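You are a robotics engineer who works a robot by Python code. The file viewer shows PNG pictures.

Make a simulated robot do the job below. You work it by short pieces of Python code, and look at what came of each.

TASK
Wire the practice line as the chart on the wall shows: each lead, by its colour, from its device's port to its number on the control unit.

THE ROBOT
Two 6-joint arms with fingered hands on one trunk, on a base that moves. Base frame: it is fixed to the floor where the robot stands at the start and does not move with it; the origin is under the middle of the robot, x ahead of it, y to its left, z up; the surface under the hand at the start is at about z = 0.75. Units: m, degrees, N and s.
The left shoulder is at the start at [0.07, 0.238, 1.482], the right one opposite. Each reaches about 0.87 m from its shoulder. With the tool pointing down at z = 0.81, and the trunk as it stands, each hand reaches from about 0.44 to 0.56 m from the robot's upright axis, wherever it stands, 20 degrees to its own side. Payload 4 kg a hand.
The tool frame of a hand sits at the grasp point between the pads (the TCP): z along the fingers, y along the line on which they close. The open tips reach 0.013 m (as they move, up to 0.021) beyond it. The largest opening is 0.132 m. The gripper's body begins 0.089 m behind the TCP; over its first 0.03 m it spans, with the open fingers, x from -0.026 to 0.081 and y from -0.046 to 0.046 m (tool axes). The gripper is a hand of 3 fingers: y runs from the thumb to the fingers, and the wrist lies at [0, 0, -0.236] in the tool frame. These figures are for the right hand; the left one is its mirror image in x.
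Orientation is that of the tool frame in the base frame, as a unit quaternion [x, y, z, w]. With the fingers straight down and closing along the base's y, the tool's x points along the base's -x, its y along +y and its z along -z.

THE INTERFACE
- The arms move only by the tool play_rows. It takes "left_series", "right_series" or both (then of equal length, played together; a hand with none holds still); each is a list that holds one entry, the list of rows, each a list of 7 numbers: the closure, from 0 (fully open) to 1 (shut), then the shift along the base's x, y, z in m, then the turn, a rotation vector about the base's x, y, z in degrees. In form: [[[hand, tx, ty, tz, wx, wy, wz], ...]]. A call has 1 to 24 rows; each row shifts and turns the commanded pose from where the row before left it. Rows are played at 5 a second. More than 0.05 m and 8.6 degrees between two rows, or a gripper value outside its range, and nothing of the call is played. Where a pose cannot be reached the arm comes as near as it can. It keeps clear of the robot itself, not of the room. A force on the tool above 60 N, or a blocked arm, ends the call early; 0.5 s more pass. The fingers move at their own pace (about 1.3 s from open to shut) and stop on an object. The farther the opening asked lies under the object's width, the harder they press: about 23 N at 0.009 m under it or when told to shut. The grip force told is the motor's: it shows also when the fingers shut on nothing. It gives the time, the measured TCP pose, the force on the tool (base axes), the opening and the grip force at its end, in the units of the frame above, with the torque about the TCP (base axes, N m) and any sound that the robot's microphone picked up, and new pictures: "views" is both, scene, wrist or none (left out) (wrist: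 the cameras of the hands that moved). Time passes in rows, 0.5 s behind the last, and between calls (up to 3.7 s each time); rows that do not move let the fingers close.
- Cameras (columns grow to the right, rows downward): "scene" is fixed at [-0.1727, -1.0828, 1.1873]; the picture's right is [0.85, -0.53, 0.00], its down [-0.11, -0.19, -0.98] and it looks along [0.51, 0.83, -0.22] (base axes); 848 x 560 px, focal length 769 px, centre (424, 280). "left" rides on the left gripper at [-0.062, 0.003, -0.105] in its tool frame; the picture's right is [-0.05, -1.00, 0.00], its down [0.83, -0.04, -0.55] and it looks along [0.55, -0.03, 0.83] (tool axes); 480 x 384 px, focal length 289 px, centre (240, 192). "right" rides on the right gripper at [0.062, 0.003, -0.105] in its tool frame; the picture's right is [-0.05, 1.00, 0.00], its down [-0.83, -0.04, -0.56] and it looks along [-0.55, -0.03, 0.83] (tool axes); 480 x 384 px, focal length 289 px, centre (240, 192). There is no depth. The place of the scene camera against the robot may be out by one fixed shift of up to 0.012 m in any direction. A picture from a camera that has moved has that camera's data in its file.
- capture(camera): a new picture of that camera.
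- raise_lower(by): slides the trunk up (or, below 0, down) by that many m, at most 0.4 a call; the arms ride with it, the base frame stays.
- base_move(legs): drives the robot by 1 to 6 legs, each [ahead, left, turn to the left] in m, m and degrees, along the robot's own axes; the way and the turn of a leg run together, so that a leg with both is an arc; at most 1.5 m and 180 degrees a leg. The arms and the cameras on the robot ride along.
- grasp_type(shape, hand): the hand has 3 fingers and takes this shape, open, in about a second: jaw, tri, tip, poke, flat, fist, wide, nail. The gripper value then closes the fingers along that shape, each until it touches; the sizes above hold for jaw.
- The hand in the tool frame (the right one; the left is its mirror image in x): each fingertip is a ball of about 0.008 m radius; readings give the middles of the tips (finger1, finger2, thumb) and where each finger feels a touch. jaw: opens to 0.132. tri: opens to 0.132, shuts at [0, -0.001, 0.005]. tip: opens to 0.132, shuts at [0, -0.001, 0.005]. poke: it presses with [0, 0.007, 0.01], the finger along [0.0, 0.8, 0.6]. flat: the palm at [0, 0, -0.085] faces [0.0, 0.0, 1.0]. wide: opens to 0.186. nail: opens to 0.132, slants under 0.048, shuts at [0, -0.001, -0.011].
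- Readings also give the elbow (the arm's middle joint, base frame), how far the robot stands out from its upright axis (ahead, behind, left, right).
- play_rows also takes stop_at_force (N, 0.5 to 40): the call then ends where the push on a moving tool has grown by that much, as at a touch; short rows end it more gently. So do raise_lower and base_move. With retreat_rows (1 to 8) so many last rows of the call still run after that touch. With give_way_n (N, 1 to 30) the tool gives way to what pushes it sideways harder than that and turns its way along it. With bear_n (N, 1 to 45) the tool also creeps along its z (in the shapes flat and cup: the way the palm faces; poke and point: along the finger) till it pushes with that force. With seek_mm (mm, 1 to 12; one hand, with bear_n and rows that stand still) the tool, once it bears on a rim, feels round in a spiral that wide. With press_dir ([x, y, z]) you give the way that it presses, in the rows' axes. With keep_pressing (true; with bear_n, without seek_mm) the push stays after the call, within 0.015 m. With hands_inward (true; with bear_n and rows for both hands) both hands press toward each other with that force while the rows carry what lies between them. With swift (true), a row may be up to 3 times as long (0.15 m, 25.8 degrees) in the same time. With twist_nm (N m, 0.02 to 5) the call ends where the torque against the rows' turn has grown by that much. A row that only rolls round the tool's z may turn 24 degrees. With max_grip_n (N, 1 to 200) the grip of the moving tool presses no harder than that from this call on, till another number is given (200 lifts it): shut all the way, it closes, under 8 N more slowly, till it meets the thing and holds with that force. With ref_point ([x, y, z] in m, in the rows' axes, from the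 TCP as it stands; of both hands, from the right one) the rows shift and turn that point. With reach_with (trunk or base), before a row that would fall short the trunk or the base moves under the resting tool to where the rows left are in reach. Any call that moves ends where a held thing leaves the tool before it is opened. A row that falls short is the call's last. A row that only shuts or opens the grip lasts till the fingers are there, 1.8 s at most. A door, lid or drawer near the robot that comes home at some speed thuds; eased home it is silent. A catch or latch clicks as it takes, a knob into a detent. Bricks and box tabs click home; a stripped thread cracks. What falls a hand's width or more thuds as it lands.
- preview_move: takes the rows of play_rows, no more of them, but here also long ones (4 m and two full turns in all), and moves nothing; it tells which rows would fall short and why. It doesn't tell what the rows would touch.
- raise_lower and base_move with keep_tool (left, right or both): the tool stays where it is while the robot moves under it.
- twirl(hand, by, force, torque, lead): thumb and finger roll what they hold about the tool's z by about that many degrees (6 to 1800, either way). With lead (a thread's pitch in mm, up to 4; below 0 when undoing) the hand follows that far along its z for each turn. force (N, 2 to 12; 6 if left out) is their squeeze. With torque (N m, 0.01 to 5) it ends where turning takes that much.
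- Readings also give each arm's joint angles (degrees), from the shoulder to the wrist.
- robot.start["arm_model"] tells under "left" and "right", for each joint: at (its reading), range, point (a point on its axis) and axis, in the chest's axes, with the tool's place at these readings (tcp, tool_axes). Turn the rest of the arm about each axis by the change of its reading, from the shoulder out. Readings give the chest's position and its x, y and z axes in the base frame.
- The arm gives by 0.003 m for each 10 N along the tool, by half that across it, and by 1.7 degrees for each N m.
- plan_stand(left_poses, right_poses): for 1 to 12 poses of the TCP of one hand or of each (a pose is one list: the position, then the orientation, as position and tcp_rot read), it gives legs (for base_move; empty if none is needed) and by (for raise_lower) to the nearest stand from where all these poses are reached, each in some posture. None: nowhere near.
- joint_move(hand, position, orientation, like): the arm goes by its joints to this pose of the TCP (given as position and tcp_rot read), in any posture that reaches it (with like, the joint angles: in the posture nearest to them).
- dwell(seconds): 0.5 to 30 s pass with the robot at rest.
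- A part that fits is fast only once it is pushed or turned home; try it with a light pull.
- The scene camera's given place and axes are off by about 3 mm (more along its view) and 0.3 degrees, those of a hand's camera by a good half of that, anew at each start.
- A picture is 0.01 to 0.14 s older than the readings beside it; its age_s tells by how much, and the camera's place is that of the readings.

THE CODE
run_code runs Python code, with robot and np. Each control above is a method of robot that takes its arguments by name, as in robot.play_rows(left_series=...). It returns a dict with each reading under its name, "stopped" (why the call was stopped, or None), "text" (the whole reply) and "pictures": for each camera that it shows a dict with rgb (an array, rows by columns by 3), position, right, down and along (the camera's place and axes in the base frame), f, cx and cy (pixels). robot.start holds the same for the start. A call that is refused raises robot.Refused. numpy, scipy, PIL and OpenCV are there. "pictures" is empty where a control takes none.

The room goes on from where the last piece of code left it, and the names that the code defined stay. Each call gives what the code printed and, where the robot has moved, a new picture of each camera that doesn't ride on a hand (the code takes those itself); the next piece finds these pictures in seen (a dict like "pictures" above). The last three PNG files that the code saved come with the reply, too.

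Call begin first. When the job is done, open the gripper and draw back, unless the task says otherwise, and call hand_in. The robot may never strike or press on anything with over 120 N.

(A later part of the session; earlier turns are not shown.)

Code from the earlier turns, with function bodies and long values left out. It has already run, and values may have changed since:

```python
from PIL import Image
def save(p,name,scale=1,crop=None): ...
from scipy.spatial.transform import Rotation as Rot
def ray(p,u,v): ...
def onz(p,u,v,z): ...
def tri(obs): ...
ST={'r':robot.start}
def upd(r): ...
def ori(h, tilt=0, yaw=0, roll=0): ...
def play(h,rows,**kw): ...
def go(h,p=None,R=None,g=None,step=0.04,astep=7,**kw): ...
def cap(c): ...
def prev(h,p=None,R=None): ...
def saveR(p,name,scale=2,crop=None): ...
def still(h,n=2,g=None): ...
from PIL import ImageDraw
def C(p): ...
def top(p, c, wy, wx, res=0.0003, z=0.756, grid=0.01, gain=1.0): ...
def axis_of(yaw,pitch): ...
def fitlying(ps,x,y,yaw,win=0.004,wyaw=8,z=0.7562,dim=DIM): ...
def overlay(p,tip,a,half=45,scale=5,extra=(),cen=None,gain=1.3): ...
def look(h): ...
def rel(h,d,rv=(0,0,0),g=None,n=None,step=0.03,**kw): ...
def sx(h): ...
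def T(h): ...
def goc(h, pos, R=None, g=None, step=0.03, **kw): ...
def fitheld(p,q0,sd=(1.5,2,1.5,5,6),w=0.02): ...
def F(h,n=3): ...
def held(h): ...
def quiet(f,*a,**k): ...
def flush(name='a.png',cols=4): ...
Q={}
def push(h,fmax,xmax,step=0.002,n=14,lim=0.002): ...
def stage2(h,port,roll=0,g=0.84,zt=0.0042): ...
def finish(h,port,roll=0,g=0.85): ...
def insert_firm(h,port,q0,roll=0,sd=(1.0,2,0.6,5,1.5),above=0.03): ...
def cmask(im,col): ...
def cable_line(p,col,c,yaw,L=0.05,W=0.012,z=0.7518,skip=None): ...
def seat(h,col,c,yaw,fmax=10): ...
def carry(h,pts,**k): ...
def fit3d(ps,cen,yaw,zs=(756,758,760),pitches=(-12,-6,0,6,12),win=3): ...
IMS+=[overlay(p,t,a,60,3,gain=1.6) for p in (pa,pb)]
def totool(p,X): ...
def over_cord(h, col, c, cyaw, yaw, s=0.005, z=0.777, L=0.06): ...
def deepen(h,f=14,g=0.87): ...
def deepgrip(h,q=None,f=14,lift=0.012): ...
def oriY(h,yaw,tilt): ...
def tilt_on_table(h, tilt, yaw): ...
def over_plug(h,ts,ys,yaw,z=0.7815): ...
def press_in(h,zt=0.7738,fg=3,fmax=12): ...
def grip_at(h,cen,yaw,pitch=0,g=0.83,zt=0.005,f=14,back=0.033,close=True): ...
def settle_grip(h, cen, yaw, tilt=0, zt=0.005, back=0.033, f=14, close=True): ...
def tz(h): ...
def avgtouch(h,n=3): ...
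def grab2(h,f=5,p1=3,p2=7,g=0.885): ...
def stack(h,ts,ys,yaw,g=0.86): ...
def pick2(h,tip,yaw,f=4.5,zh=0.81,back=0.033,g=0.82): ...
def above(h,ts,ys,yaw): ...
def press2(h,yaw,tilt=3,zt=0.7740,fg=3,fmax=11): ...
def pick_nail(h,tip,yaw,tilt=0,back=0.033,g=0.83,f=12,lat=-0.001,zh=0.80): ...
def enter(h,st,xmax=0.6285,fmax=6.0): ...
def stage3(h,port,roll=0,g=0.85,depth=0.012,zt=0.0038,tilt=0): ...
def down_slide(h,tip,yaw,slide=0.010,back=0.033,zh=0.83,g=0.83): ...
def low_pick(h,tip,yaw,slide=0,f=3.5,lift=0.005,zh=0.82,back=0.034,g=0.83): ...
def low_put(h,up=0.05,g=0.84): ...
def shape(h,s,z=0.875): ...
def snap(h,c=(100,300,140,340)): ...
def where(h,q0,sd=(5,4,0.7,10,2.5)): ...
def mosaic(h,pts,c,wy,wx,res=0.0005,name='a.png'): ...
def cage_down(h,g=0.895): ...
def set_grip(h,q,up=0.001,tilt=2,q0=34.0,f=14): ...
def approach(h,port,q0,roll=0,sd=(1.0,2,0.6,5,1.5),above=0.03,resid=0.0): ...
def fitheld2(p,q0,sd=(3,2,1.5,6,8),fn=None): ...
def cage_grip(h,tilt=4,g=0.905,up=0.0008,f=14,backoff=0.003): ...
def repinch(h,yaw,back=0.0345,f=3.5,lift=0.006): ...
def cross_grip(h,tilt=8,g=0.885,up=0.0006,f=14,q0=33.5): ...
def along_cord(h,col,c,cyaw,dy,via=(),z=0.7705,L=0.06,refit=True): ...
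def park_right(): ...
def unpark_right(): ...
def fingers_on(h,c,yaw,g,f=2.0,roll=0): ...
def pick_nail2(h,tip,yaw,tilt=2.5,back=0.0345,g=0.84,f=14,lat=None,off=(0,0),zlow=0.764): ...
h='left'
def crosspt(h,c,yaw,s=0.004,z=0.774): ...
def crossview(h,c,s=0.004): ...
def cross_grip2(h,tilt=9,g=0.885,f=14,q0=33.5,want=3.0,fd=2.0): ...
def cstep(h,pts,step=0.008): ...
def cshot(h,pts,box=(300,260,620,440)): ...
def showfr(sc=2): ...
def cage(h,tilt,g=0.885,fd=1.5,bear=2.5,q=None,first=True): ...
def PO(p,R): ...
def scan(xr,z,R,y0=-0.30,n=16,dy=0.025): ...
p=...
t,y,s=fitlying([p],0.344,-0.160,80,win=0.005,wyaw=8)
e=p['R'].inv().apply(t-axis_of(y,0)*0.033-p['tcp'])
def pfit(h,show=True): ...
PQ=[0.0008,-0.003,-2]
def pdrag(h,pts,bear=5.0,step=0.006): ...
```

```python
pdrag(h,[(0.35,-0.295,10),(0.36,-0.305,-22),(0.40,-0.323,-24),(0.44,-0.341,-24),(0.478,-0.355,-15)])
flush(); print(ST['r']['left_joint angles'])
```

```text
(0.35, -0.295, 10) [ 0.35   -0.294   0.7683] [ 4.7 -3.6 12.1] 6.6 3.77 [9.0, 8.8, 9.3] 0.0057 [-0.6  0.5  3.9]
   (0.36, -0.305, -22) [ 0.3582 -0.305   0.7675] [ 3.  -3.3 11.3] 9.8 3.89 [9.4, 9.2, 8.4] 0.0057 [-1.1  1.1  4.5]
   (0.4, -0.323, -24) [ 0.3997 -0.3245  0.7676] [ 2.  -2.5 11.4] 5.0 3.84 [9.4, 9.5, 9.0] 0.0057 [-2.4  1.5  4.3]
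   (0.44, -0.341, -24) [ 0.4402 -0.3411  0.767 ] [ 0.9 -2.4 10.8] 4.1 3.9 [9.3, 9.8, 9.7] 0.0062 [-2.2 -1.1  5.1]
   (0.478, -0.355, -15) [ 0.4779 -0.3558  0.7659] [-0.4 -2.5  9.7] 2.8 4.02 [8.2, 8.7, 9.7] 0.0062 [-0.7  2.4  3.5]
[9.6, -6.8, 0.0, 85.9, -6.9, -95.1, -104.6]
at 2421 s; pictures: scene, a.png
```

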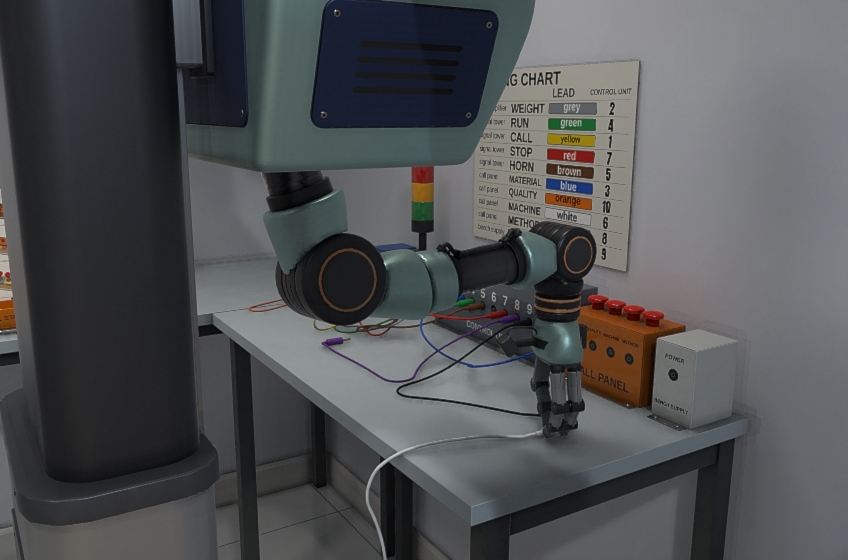

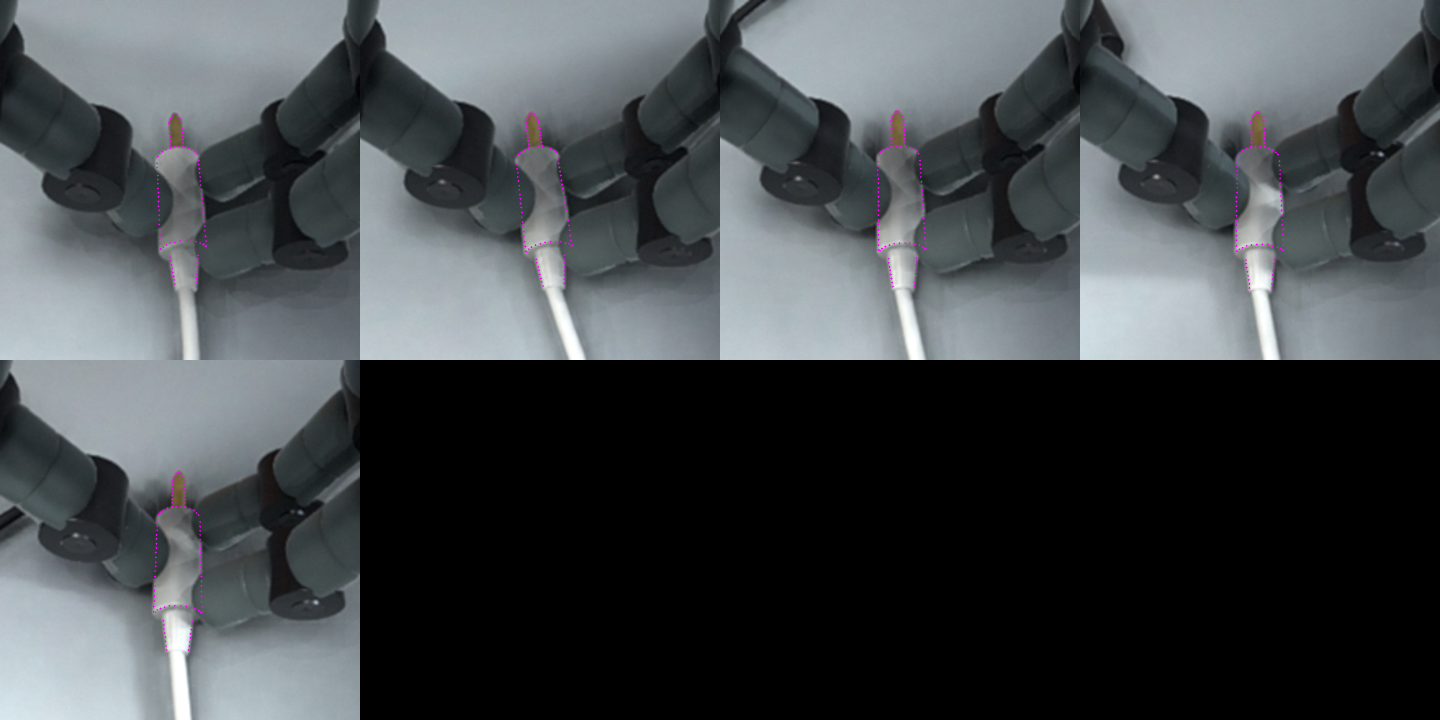

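```python
r=play(h,[[1.0,0,0,0,0,0,0]]*3,bear_n=7,keep_pressing=True)
R_='right'
quiet(go,R_,np.array([0.45,-1.05,0.93]),ori(R_,0,-90)); print(T(h),ST['r'].get('left_still pressing with'))
quiet(go,R_,np.array([0.43,-1.02,0.90]),ori(R_,0,-170)); still(R_,1); p1=look(R_); print(p1['tcp'])
quiet(go,R_,np.array([0.43,-1.00,0.90]),ori(R_,0,-230)); still(R_,1); p2=look(R_); print(p2['tcp'])
print(T(h),ST['r'].get('left_still pressing with'))
save(np.hstack([p1['rgb'][::-1,::-1],p2['rgb'][::-1,::-1]]),'a.png',1.7)
```

```text
t=2424.6 p=[ 0.4778 -0.3544  0.7676] F=[-2.0, 1.3, 6.4] w=0.0063 gf=1.8 tips=[[10.9, 4.9], [10.2, 4.3], [-11.4, 4.0]] touch=[[-12.1, 5.6, 8.6], [11.2, 3.7, 8.9], [0.0, -6.9, 9.0]] 7
[ 0.4289 -1.022   0.8985]
[ 0.4291 -1.0002  0.8976]
t=2430.0 p=[ 0.4779 -0.3548  0.7663] F=[-2.49, 0.33, 6.62] w=0.0064 gf=2.9 tips=[[10.9, 4.9], [10.2, 4.3], [-11.4, 4.0]] touch=[[-12.2, 5.3, 9.0], [11.5, 3.7, 8.0], [1.1, -7.3, 8.6]] 7
at 2430 s; pictures: scene, a.png
```

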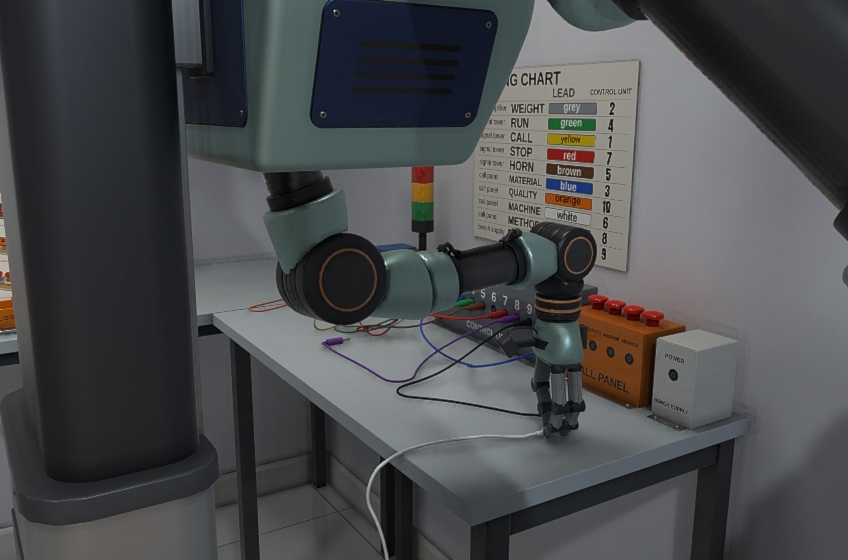

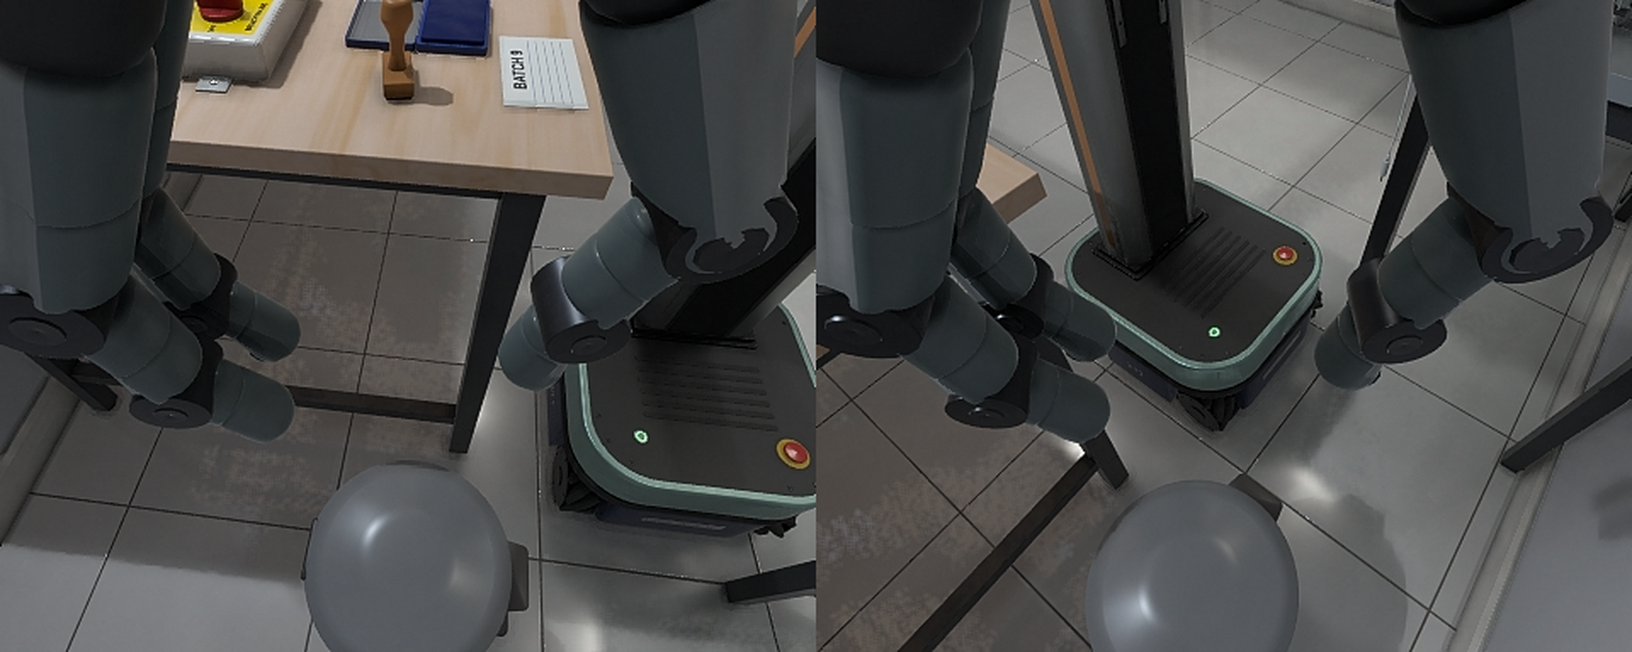

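```python
def px(X,Y,second):
    return 479.5-(X-(816 if second else 0))/1.7, 383.5-Y/1.7
for nm,pp,X,Y,sec,z in [('wheel FR floor',p2,1220,430,1,0),('wheel FR floor',p1,558,510,0,0),('bench leg',p1,728,585,0,0),('bench leg',p1,728,603,0,0),('desk leg',p1,458,452,0,0),('desk leg',p2,1120,487,1,0),('pedal',p1,528,548,0,0.03),('pedal',p1,528,610,0,0.03),('wheel FL',p1,785,535,0,0.05),('wheelFL',p2,1322,300,1,0.05),('desk corner',p1,613,178,0,0.75)]:
    print(nm,np.round(onz(C(pp),*px(X,Y,sec),z),3))
print('green led',tri([(C(p1),*px(641,436,0)),(C(p2),*px(1214,331,1))]) )
```

```text
wheel FR floor [ 0.21  -0.735  0.   ]
wheel FR floor [ 0.214 -0.741  0.   ]
bench leg [ 0.31  -0.438  0.   ]
bench leg [ 0.34  -0.445  0.   ]
desk leg [ 0.121 -0.944  0.   ]
desk leg [ 0.124 -0.954  0.   ]
pedal [ 0.298 -0.807  0.03 ]
pedal [ 0.397 -0.809  0.03 ]
wheel FL [ 0.222 -0.343  0.05 ]
wheelFL [ 0.217 -0.337  0.05 ]
desk corner [ 0.159 -0.888  0.75 ]
green led (array([ 0.152 , -0.6713,  0.2562]), [array([-0.2,  0.3]), array([-0.1, -0.3])])
at 2430 s; pictures: none, as the robot has not moved
```

```python
quiet(go,R_,np.array([0.45,-0.98,0.93]),ori(R_,0,-120)); quiet(go,R_,np.array([0.48,-0.90,0.92]),ori(R_,0,0))
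ok=pdrag(h,[(0.515,-0.368,-15),(0.555,-0.378,-12)])
r=play(h,[[1.0,0,0,0,0,0,0]]*5,bear_n=11,keep_pressing=True); print(T(h))
if ok:
    th=np.radians(-2)
    r=upd(robot.base_move(legs=[[0.166*th,-0.55*th,-2.0]],keep_tool='left')); print(r['stopped'],r['robot x, y, heading'],r.get('left_still pressing with'),T(h))
    p,e,dy,s=pfit(h); print(np.round(e*1000,1),dy,s,p['tcp'])
flush()
```

```text
(0.515, -0.368, -15) [ 0.5141 -0.3689  0.767 ] [-0.8 -2.5 10.8] 2.8 4.08 [8.4, 8.6, 8.1] 0.0063 [-2.8  1.9  4.2]
   (0.555, -0.378, -12) [ 0.555  -0.3777  0.7663] [-1.9 -2.3 10.1] 2.7 4.2 [8.3, 7.8, 8.7] 0.0064 [-2.5  0.2  5. ]
t=2443.4 p=[ 0.5548 -0.3771  0.7652] F=[-2.98, 1.04, 8.75] w=0.0071 gf=2.3 tips=[[10.9, 4.9], [10.2, 4.3], [-13.5, 3.2]] touch=[[-11.9, 4.7, 6.2], [10.3, 4.8, 7.4], [0.0, -7.0, 7.1]]
None [0.0004, -0.5287, -2.1] 11 t=2444.7 p=[ 0.5553 -0.3771  0.7649] F=[-3.1, 2.2, 9.2] w=0.0072 gf=2.7 tips=[[11.5, 5.1], [11.6, 5.3], [-13.5, 3.2]] touch=[[-12.1, 5.0, 5.8], [11.0, 5.5, 5.3], [1.0, -9.3, 9.0]]
[-3.1 -2.4  7.8] 2.52662942687134 4.356654644012451 [ 0.5551 -0.378   0.764 ]
at 2445 s; pictures: scene, a.png
```

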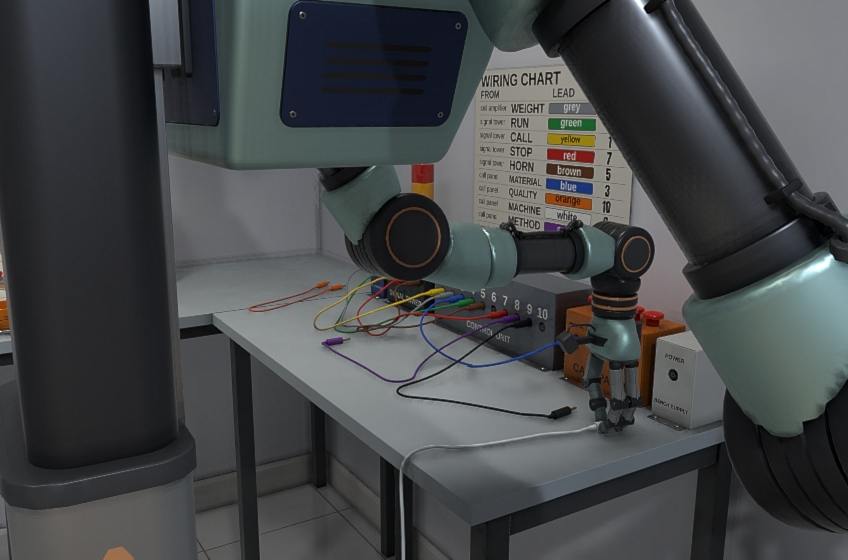

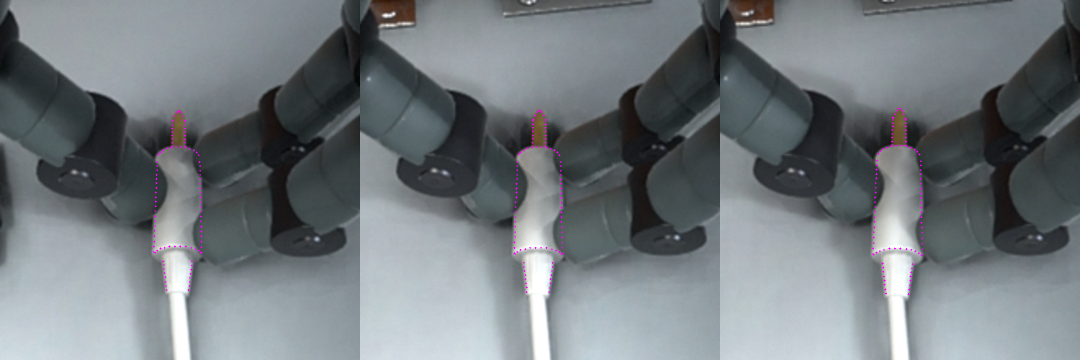

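```python
def base_to(x,y,hd,**kw):
    bx,by,bh=ST['r']['robot x, y, heading']; D=Rot.from_euler('z',-bh,degrees=True).apply([x-bx,y-by,0])[:2]; th=np.radians(hd-bh)
    if abs(th)>1e-3: D=np.linalg.solve(np.array([[np.sin(th),-(1-np.cos(th))],[1-np.cos(th),np.sin(th)]])/th,D)
    r=upd(robot.base_move(legs=[[float(D[0]),float(D[1]),float(hd-bh)]],**kw)); print('base',r['robot x, y, heading'],r['stopped']); return r
def stand_for(A,hd,xr,yr): return np.array(A)-axis_of(hd,0)[:2]*xr-axis_of(hd+90,0)[:2]*yr
Aw=np.array([0.555,-0.378]); PQ[:]=[-0.003,-0.0024,2.5]
r=play(h,[[1.0,0,0,0,0,0,0]]*3,bear_n=8,keep_pressing=True)
for hd,xr,yr in [(-10,0.565,0.166),(-20,0.57,0.16),(-30,0.575,0.15)]:
    b=stand_for(Aw,hd,xr,yr); r=base_to(b[0],b[1],hd,keep_tool='left')
    p,e,dy,s=pfit(h); PQ[:]=[e[0],e[1],dy]; print('   ',r.get('left_still pressing with'),np.round(p['tcp'],4),np.round(e*1000,1),round(dy,1),round(s,2),tz(h),r['left_ft_force'])
    if r['stopped'] or tz(h) is None or r.get('left_still pressing with') is None or e[0]<-0.0052: break
flush()
```

```text
base [-0.0301, -0.4447, -9.6] None
    8 [ 0.5551 -0.3776  0.764 ] [-3.  -2.2  7.8] 2.3 4.36 [6.1, 7.0, 9.8] [-1.5, 0.7, 7.2]
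base [-0.0385, -0.3374, -20.0] None
    8 [ 0.5552 -0.3784  0.764 ] [-3.1 -2.6  7.8] 2.1 4.31 [5.6, 5.5, 11.4] [-2.1, 4.3, 8.7]
base [-0.0151, -0.222, -29.8] None
    8 [ 0.5554 -0.3798  0.7649] [-2.6 -2.7  8.7] 2.2 4.38 [6.0, 5.7, 10.8] [1.0, 2.0, 7.6]
at 2454 s; pictures: scene, a.png
```

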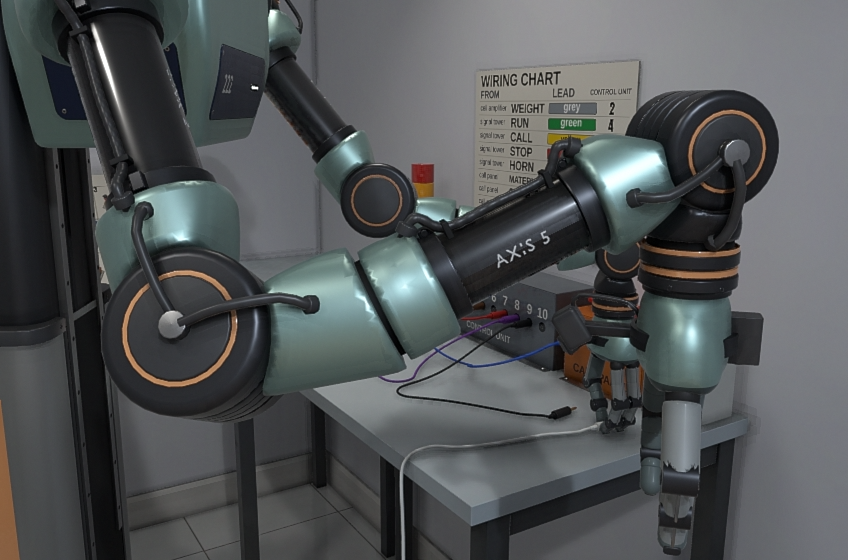

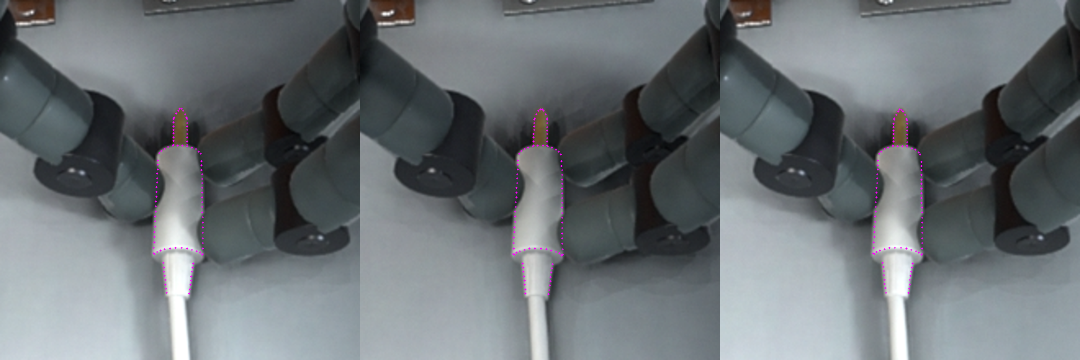

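```python
def chk(r):
    p,e,dy,s=pfit(h); PQ[:]=[e[0],e[1],dy]; print('   ',r.get('left_still pressing with'),np.round(p['tcp'],4),np.round(e*1000,1),round(dy,1),round(s,2),tz(h),r['left_ft_force'],r['left_joint angles'])
    return not(r['stopped'] or tz(h) is None or r.get('left_still pressing with') is None or e[0]<-0.0052)
b=stand_for(Aw,-39,0.585,0.145); ok=chk(base_to(b[0],b[1],-39,keep_tool='left'))
if ok: ok=chk(upd(robot.raise_lower(by=-0.035,keep_tool='left')))
for hd,xr,yr in [(-47,0.605,0.12),(-53,0.612,0.08)]:
    if not ok: break
    b=stand_for(Aw,hd,xr,yr); ok=chk(base_to(b[0],b[1],hd,keep_tool='left'))
print(ST['r']['chest position'],ST['r']['right_position'])
flush()
```

```text
base [0.0107, -0.1234, -39.2] None
    8 [ 0.5566 -0.3812  0.7645] [-2.9 -2.9  8.3] 2.0 4.4 [6.0, 7.1, 10.9] [0.4, 2.2, 7.3] [35.8, -9.5, 0.0, 46.2, -7.6, -82.2, -55.8]
    8 [ 0.5564 -0.3816  0.7645] [-2.9 -3.1  8.3] 2.0 4.39 [7.3, 6.9, 11.7] [1.0, 1.8, 7.2] [34.1, -10.1, 0.0, 55.0, -8.2, -89.2, -56.6]
base [0.0541, -0.0204, -47.2] None
    8 [ 0.5554 -0.3854  0.7645] [-3.  -3.1  8.3] 2.2 4.3 [7.3, 7.2, 12.4] [-0.2, 4.1, 8.1] [42.2, -11.8, 0.0, 40.6, -8.6, -83.5, -45.6]
base [0.1218, 0.0633, -53.1] None
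    8 [ 0.556  -0.3882  0.7648] [-2.2 -3.2  8.6] 2.1 4.33 [7.2, 7.3, 12.4] [1.0, 1.8, 7.3] [52.2, -15.1, 0.0, 21.5, -9.4, -74.8, -34.3]
[0.1228, 0.0612, 1.2801] [0.1178, -0.5309, 0.8858]
at 2463 s; pictures: scene, a.png
```

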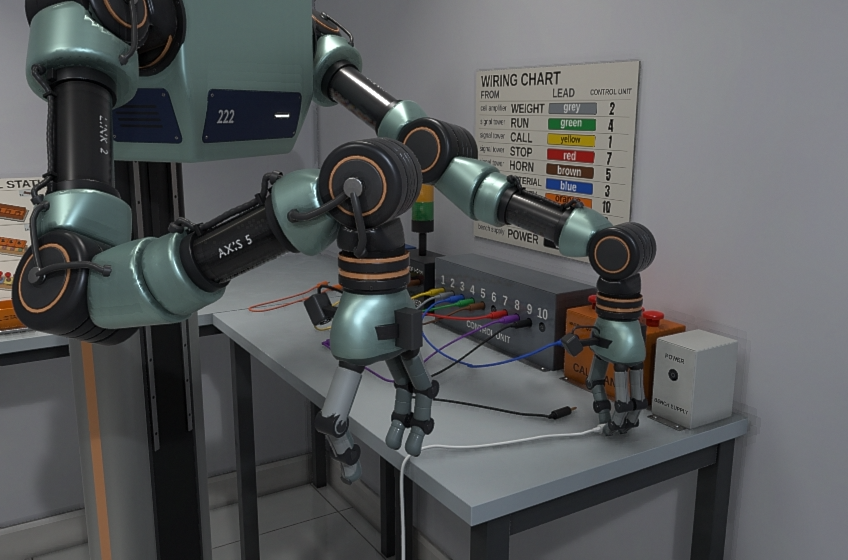

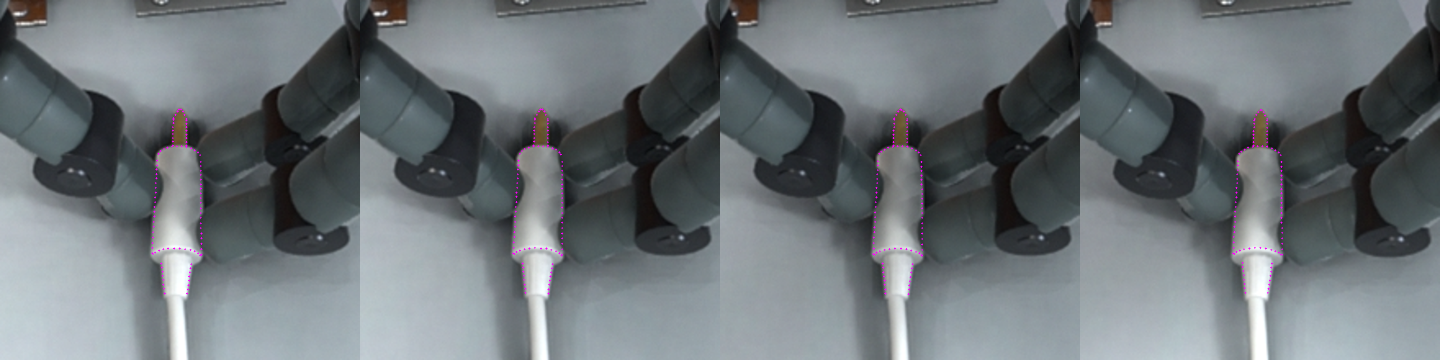

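```python
ps=cap('scene'); print([np.round(onz(ps,u,v,0.752),3) for u,v in [(412,453),(440,446),(480,442),(530,436),(600,427)]])
Rp=ori(R_,0,-45,38)
prev(R_,np.array([0.30,-0.30,0.83]),Rp); prev(R_,np.array([0.33,-0.29,0.767]),Rp)
```

```text
[array([ 0.298, -0.291,  0.752]), array([ 0.34 , -0.293,  0.752]), array([ 0.392, -0.31 ,  0.752]), array([ 0.461, -0.33 ,  0.752]), array([ 0.564, -0.358,  0.752])]
every row is in reach
right fingertips at the last pose, as now bent (base frame): [[0.313, -0.27, 0.846], [0.33, -0.287, 0.846], [0.282, -0.318, 0.805]]
every row is in reach
right fingertips at the last pose, as now bent (base frame): [[0.342, -0.26, 0.783], [0.359, -0.277, 0.783], [0.312, -0.308, 0.742]]
at 2463 s; pictures: scene
```

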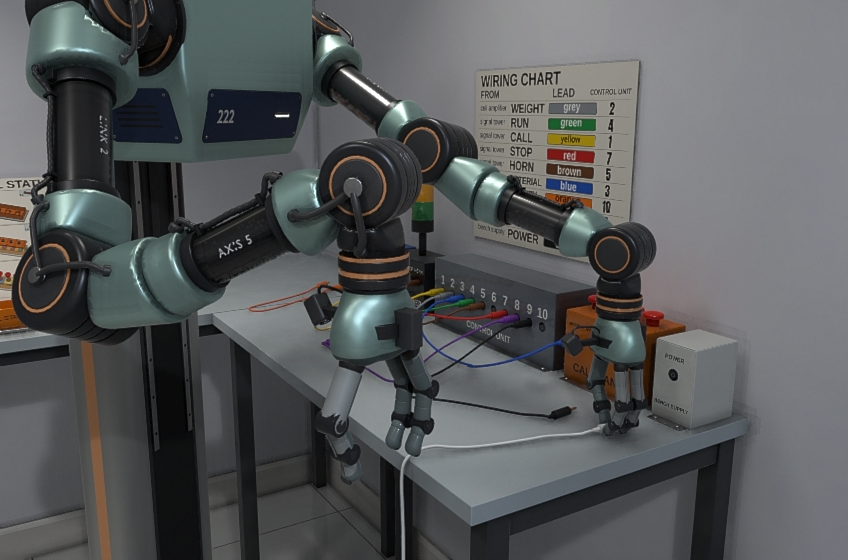

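```python
for ro in (26,30,34):
    print(ro); prev(R_,np.array([0.335,-0.295,0.767]),ori(R_,0,-45,ro))
Rp=ori(R_,0,-45,34)
goc(R_,[0.22,-0.42,0.86],Rp,g=0.97,step=0.03); goc(R_,[0.325,-0.30,0.81],Rp,step=0.02); still(R_,2)
p=look(R_); print(p['tcp'],T(h),ST['r'].get('left_still pressing with'),ST['r']['right_fingertips'])
saveR(p,'a.png',2); save(top(p,(0.36,-0.32),0.16,0.2,0.00025,z=0.7518,grid=0.01,gain=1.1),'b.png')
```

```text
26
right hand would fall short: row 4 (row 4: the arm would meet the robot's body; short by 0.061 m and 6.0 degrees; the last pose is in reach with the trunk moved by 0.2 m; with reach_with the robot looks for a place from which the rows are in reach)
right fingertips at the last pose, as now bent (base frame): [[0.35, -0.263, 0.777], [0.367, -0.28, 0.777], [0.314, -0.316, 0.747]]
30
right hand would fall short: row 4 (row 4: the arm would meet the robot's body; short by 0.036 m and 4.0 degrees; the last pose is in reach with the trunk moved by 0.1 m; with reach_with the robot looks for a place from which the rows are in reach)
right fingertips at the last pose, as now bent (base frame): [[0.349, -0.264, 0.779], [0.366, -0.281, 0.779], [0.315, -0.315, 0.745]]
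34
right hand would fall short: row 4 (row 4: the arm would meet the robot's body; short by 0.007 m and 1.0 degrees; the last pose is in reach with the trunk moved by 0.05 m; with reach_with the robot looks for a place from which the rows are in reach)
right fingertips at the last pose, as now bent (base frame): [[0.348, -0.264, 0.781], [0.365, -0.281, 0.781], [0.316, -0.314, 0.743]]
[ 0.3261 -0.301   0.8123] t=2468.6 p=[ 0.5546 -0.3879  0.7649] F=[-0.48, 1.81, 8.49] w=0.0072 gf=1.9 tips=[[10.5, 4.8], [10.5, 4.5], [-15.0, 4.4]] touch=[[-12.1, 4.9, 7.5], [11.0, 4.5, 5.2], [1.4, -13.1, 12.2]] 8 [[0.0116, 0.0095, 0.0049], [-0.0124, 0.0095, 0.0053], [0.0002, -0.0107, 0.0048]]
at 2469 s; pictures: scene, a.png, b.png
```

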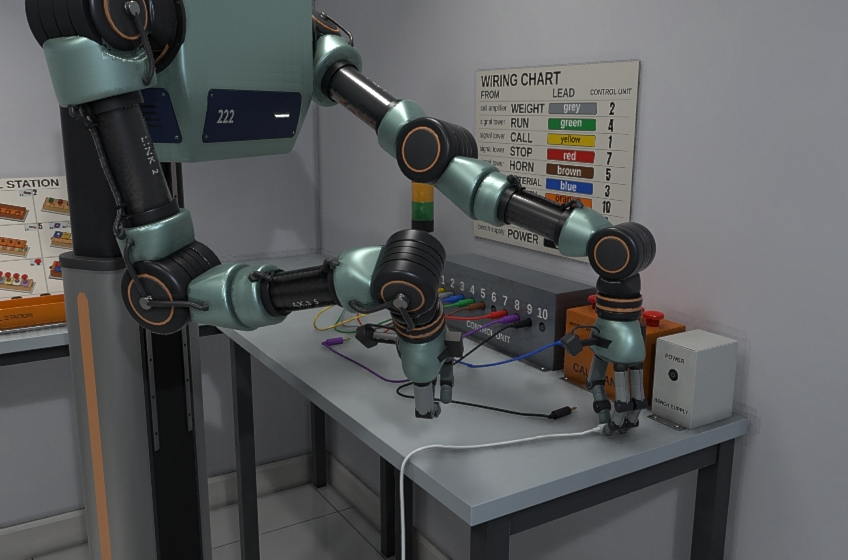

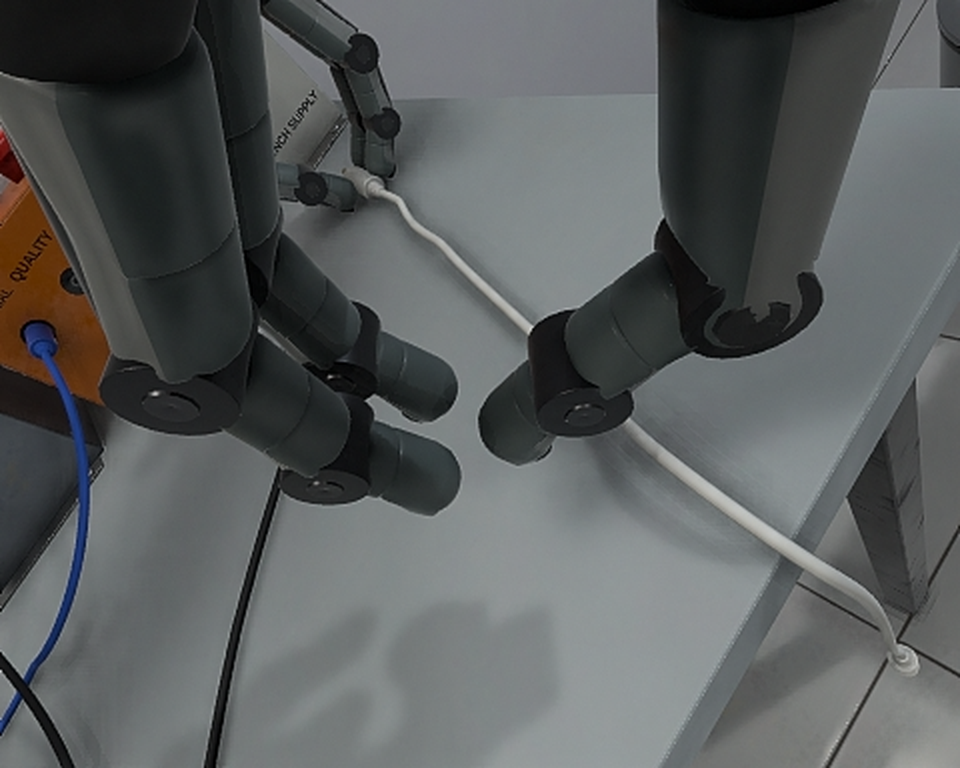

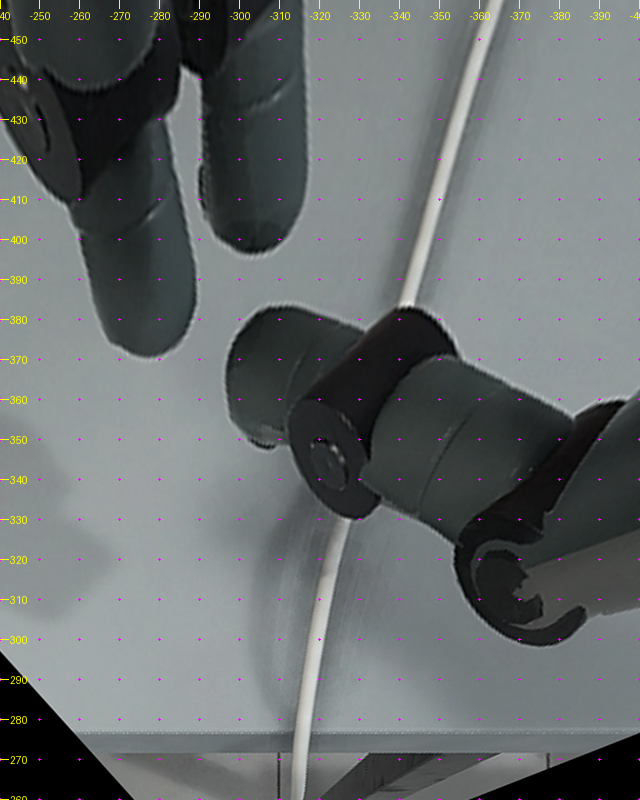

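```python
def tool_on_x(p,X,Y,x):
    o,d=ray(C(p),479.5-X/2,383.5-Y/2); o=p['R'].inv().apply(o-p['tcp']); d=p['R'].inv().apply(d); return np.round((o+d*(x-o[0])/d[0])*1000,1)
for nm,X,Y,x in [('tip',513,428,0),('k1 near centre',585,412,0.009),('k1 near rim L',537,412,0.009),('k1 near rim R',634,405,0.009),('k2 near centre',752,322,0.012),('k2 rim L',684,325,0.012),('k2 rim R',822,295,0.012),('f k1',325,485,0.021),('f k2',172,405,0.023),('f tip',425,480,0.012)]:
    print(nm,tool_on_x(p,X,Y,x))
```

```text
tip [ 0.  -8.9  5.9]
k1 near centre [  9.  -20.6 -15. ]
k1 near rim L [  9.  -11.6 -15.8]
k1 near rim R [  9.  -29.5 -16.8]
k2 near centre [ 12.  -40.  -43.5]
k2 rim L [ 12.  -30.1 -43.4]
k2 rim R [ 12.  -47.6 -48.7]
f k1 [ 21.   26.5 -14.6]
f k2 [ 23.   38.8 -45.3]
f tip [12.  10.7  5.1]
at 2469 s; pictures: none, as the robot has not moved
```

```python
Rp=ori(R_,0,-45,54); ct=np.array([0,-0.0165,-0.005]); Pp=np.array([0.345,-0.3295,0.7616]); TP=Pp-Rp.apply(ct); print(TP)
prev(R_,TP-[0,0,0.006],Rp)
goc(R_,TP+[0,0,0.03],Rp,g=1.0,step=0.02,max_grip_n=10); still(R_,1); goc(R_,TP+[0,0,0.010],Rp,step=0.006,stop_at_force=2); still(R_,2)
p=look(R_); X=p['tcp']+p['R'].apply(ct); print(X,T(R_))
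im=Image.fromarray(top(p,(0.35,-0.33),0.14,0.16,0.00025,z=0.7518,grid=0.01,gain=1.2)); d=ImageDraw.Draw(im)
for tt in ([0,-0.0095,0.0048],ct,[0,-0.0225,-0.015]):
    Y=p['tcp']+p['R'].apply(tt); u=(-0.33-Y[1])/0.00025+279.5; v=(0.35-Y[0])/0.00025+319.5; d.ellipse([u-5,v-5,u+5,v+5],outline=(255,0,0))
im.save('b.png'); saveR(p,'a.png',2); print(T(h))
```

```text
[ 0.3547 -0.3198  0.772 ]
every row is in reach
right fingertips at the last pose, as now bent (base frame): [[0.353, -0.304, 0.77], [0.37, -0.321, 0.77], [0.352, -0.322, 0.754]]
[ 0.3443 -0.3291  0.7701] t=2472.8 p=[ 0.3544 -0.3198  0.7817] F=[-0.22, -0.13, -0.05] w=0.0001 gf=9.8 tips=[[2.7, 4.1], [3.0, 5.8], [-3.6, 3.7]] touch=None
t=2472.8 p=[ 0.5546 -0.3881  0.7649] F=[-0.61, 2.86, 8.89] w=0.0074 gf=2.4 tips=[[11.9, 5.1], [10.5, 4.5], [-15.0, 4.4]] touch=[[-12.1, 4.8, 7.4], [11.4, 4.4, 6.9], [1.6, -13.1, 12.3]]
at 2473 s; pictures: scene, b.png, a.png
```

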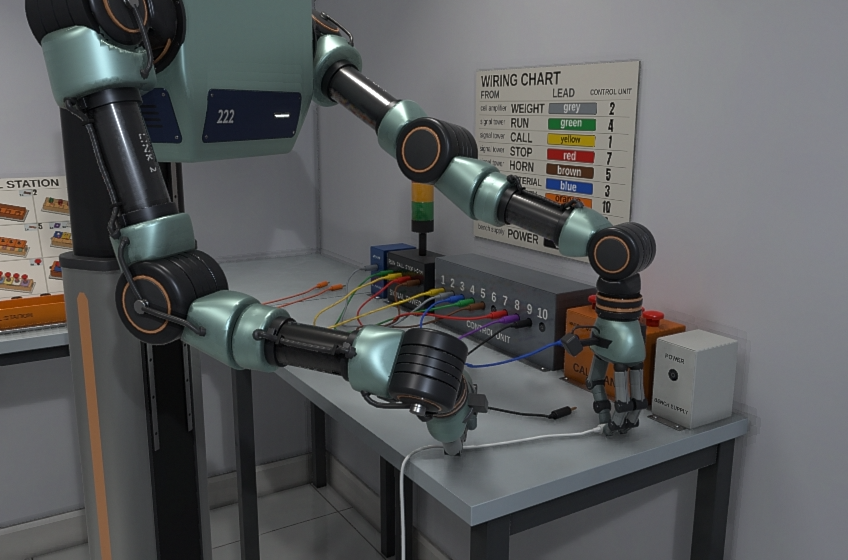

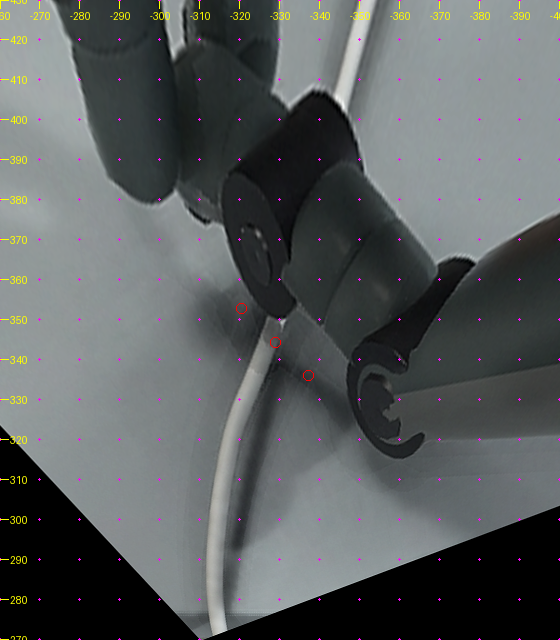

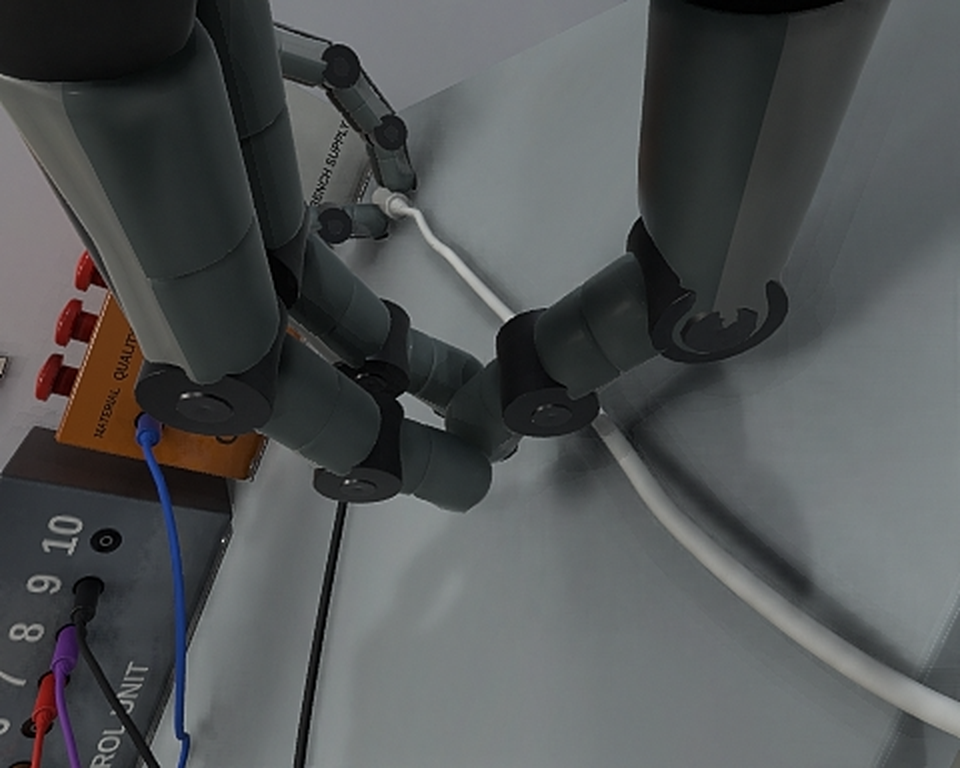

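```python
rel(R_,[-0.001,-0.001,0],n=1)
r=quiet(rel,R_,[0,0,-0.022],n=16,stop_at_force=1.5); print(T(R_))
r=play(R_,[[1.0,0,0,0,0,0,0]]*6,bear_n=5,press_dir=[0,0,-1],keep_pressing=True); print(T(R_)); print(r.get('left_still pressing with'),r.get('right_still pressing with'),r['right_torque'])
p=look(R_); print(p['tcp']); saveR(p,'a.png',2); print(T(h))
```

```text
t=2476.1 p=[ 0.354  -0.3197  0.7681] F=[0.3, -0.2, 0.6] w=0.0001 gf=10.2 tips=[[2.7, 4.1], [3.0, 5.8], [-3.6, 3.7]] touch=None
t=2477.6 p=[ 0.355  -0.3207  0.7674] F=[-0.73, 1.8, 4.65] w=0.0001 gf=9.9 tips=[[3.5, 3.3], [3.0, 5.8], [-3.4, 3.9]] touch=[None, None, [-0.0004, -0.0466, -0.0337]]
8 5 [-0.17, 0.23, -0.13]
[ 0.3538 -0.3209  0.7679]
t=2477.6 p=[ 0.5547 -0.3879  0.7649] F=[-0.14, 1.17, 7.75] w=0.0072 gf=2.3 tips=[[11.9, 5.1], [10.5, 4.5], [-15.0, 4.4]] touch=[[-11.6, 4.7, 7.3], [10.7, 3.3, 6.8], [1.3, -12.9, 10.2]]
at 2478 s; pictures: scene, a.png
```

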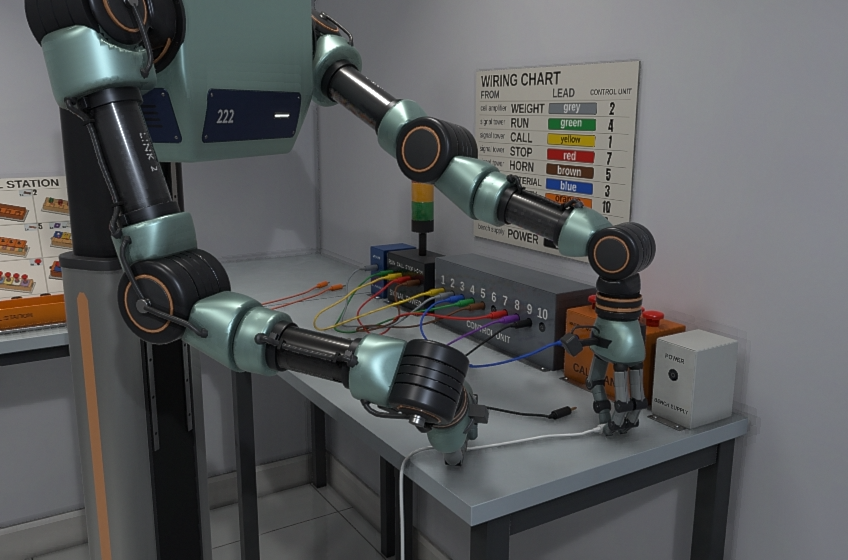

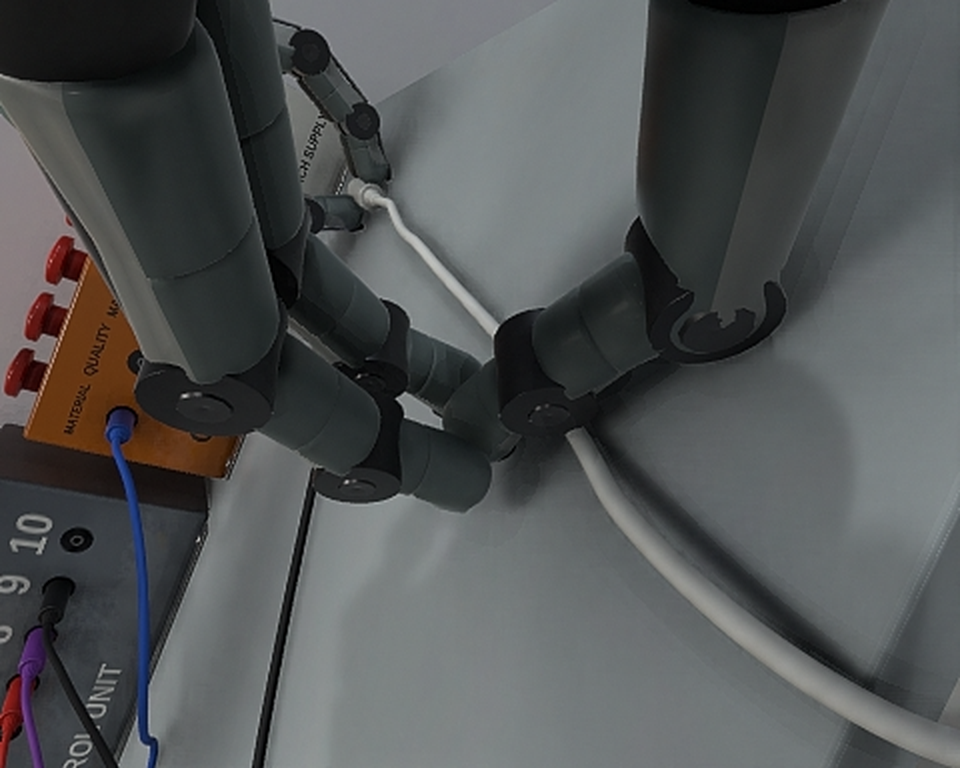

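```python
for ro in (51,48.5,46):
    p=look(R_); tc=ST['r']['right_touch'][2]
    ref=p['R'].apply([0,-0.0466,-0.0337] if ro>50 or tc is None else tc)
    r=rel(R_,[0,0,0],(ori(R_,0,-45,ro)*p['R'].inv()).as_rotvec(degrees=True),n=3,ref_point=list(map(float,ref)),bear_n=5,press_dir=[0,0,-1],keep_pressing=True)
    r=play(R_,[[1.0,0,0,0,0,0,0]]*3,bear_n=5,press_dir=[0,0,-1],keep_pressing=True); p=look(R_); tc=r['right_touch']
    print(ro,T(R_),r['right_torque'],None if not tc or tc[2] is None else p['tcp']+p['R'].apply(tc[2]))
saveR(p,'a.png',2); print(T(h))
```

```text
51 t=2479.7 p=[ 0.3549 -0.3202  0.7648] F=[0.59, 0.41, 4.18] w=0.0001 gf=9.6 tips=[[3.5, 3.3], [3.0, 5.8], [-3.4, 3.9]] touch=[None, None, [0.0005, -0.0458, -0.0326]] [-0.25, 0.28, -0.03] [ 0.3166 -0.3585  0.7487]
48.5 t=2481.3 p=[ 0.3543 -0.32    0.7633] F=[-0.9, 0.02, 5.09] w=0.0001 gf=9.9 tips=[[3.5, 3.3], [3.0, 5.8], [-3.3, 2.0]] touch=[None, None, [-0.0003, -0.045, -0.0332]] [-0.11, 0.1, -0.03] [ 0.3159 -0.3592  0.7509]
Traceback (most recent call last):
  File "code238", line 5, in <module>
    r=play(R_,[[1.0,0,0,0,0,0,0]]*3,bear_n=5,press_dir=[0,0,-1],keep_pressing=True); p=look(R_); tc=r['right_touch']
                                                                                                    ~^^^^^^^^^^^^^^^
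KeyError: 'right_touch'
at 2483 s; pictures: scene
```

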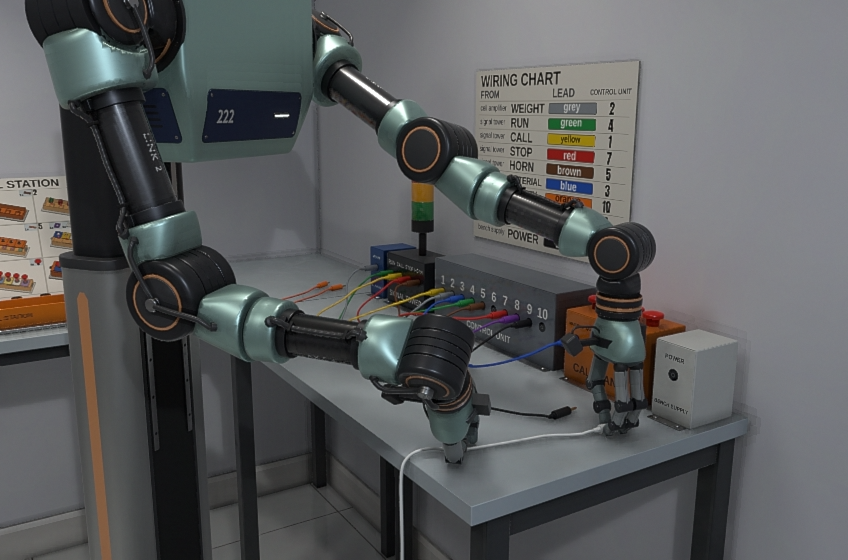

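```python
r=play(R_,[[1.0,0,0,0,0,0,0]]*5,bear_n=5,press_dir=[0,0,-1],keep_pressing=True); p=look(R_)
print(T(R_),r['right_torque'],p['tcp'],r.get('left_still pressing with'),r.get('right_still pressing with')); saveR(p,'a.png',3,(140,120,400,330)); print(T(h))
```

```text
t=2484.3 p=[ 0.3551 -0.3196  0.7612] F=[0.41, -1.55, 4.99] w=0.0001 gf=10.1 tips=[[3.5, 3.3], [3.0, 5.8], [-1.4, 2.4]] touch=None [-0.04, -0.01, -0.02] [ 0.3539 -0.3205  0.7619] 8 5
t=2484.3 p=[ 0.5547 -0.388   0.7649] F=[-0.41, 1.69, 8.03] w=0.0072 gf=2.3 tips=[[11.9, 5.1], [10.5, 4.5], [-15.0, 4.4]] touch=[[-12.3, 5.7, 7.1], [11.0, 3.5, 6.4], [1.6, -13.1, 12.2]]
at 2484 s; pictures: scene, a.png
```

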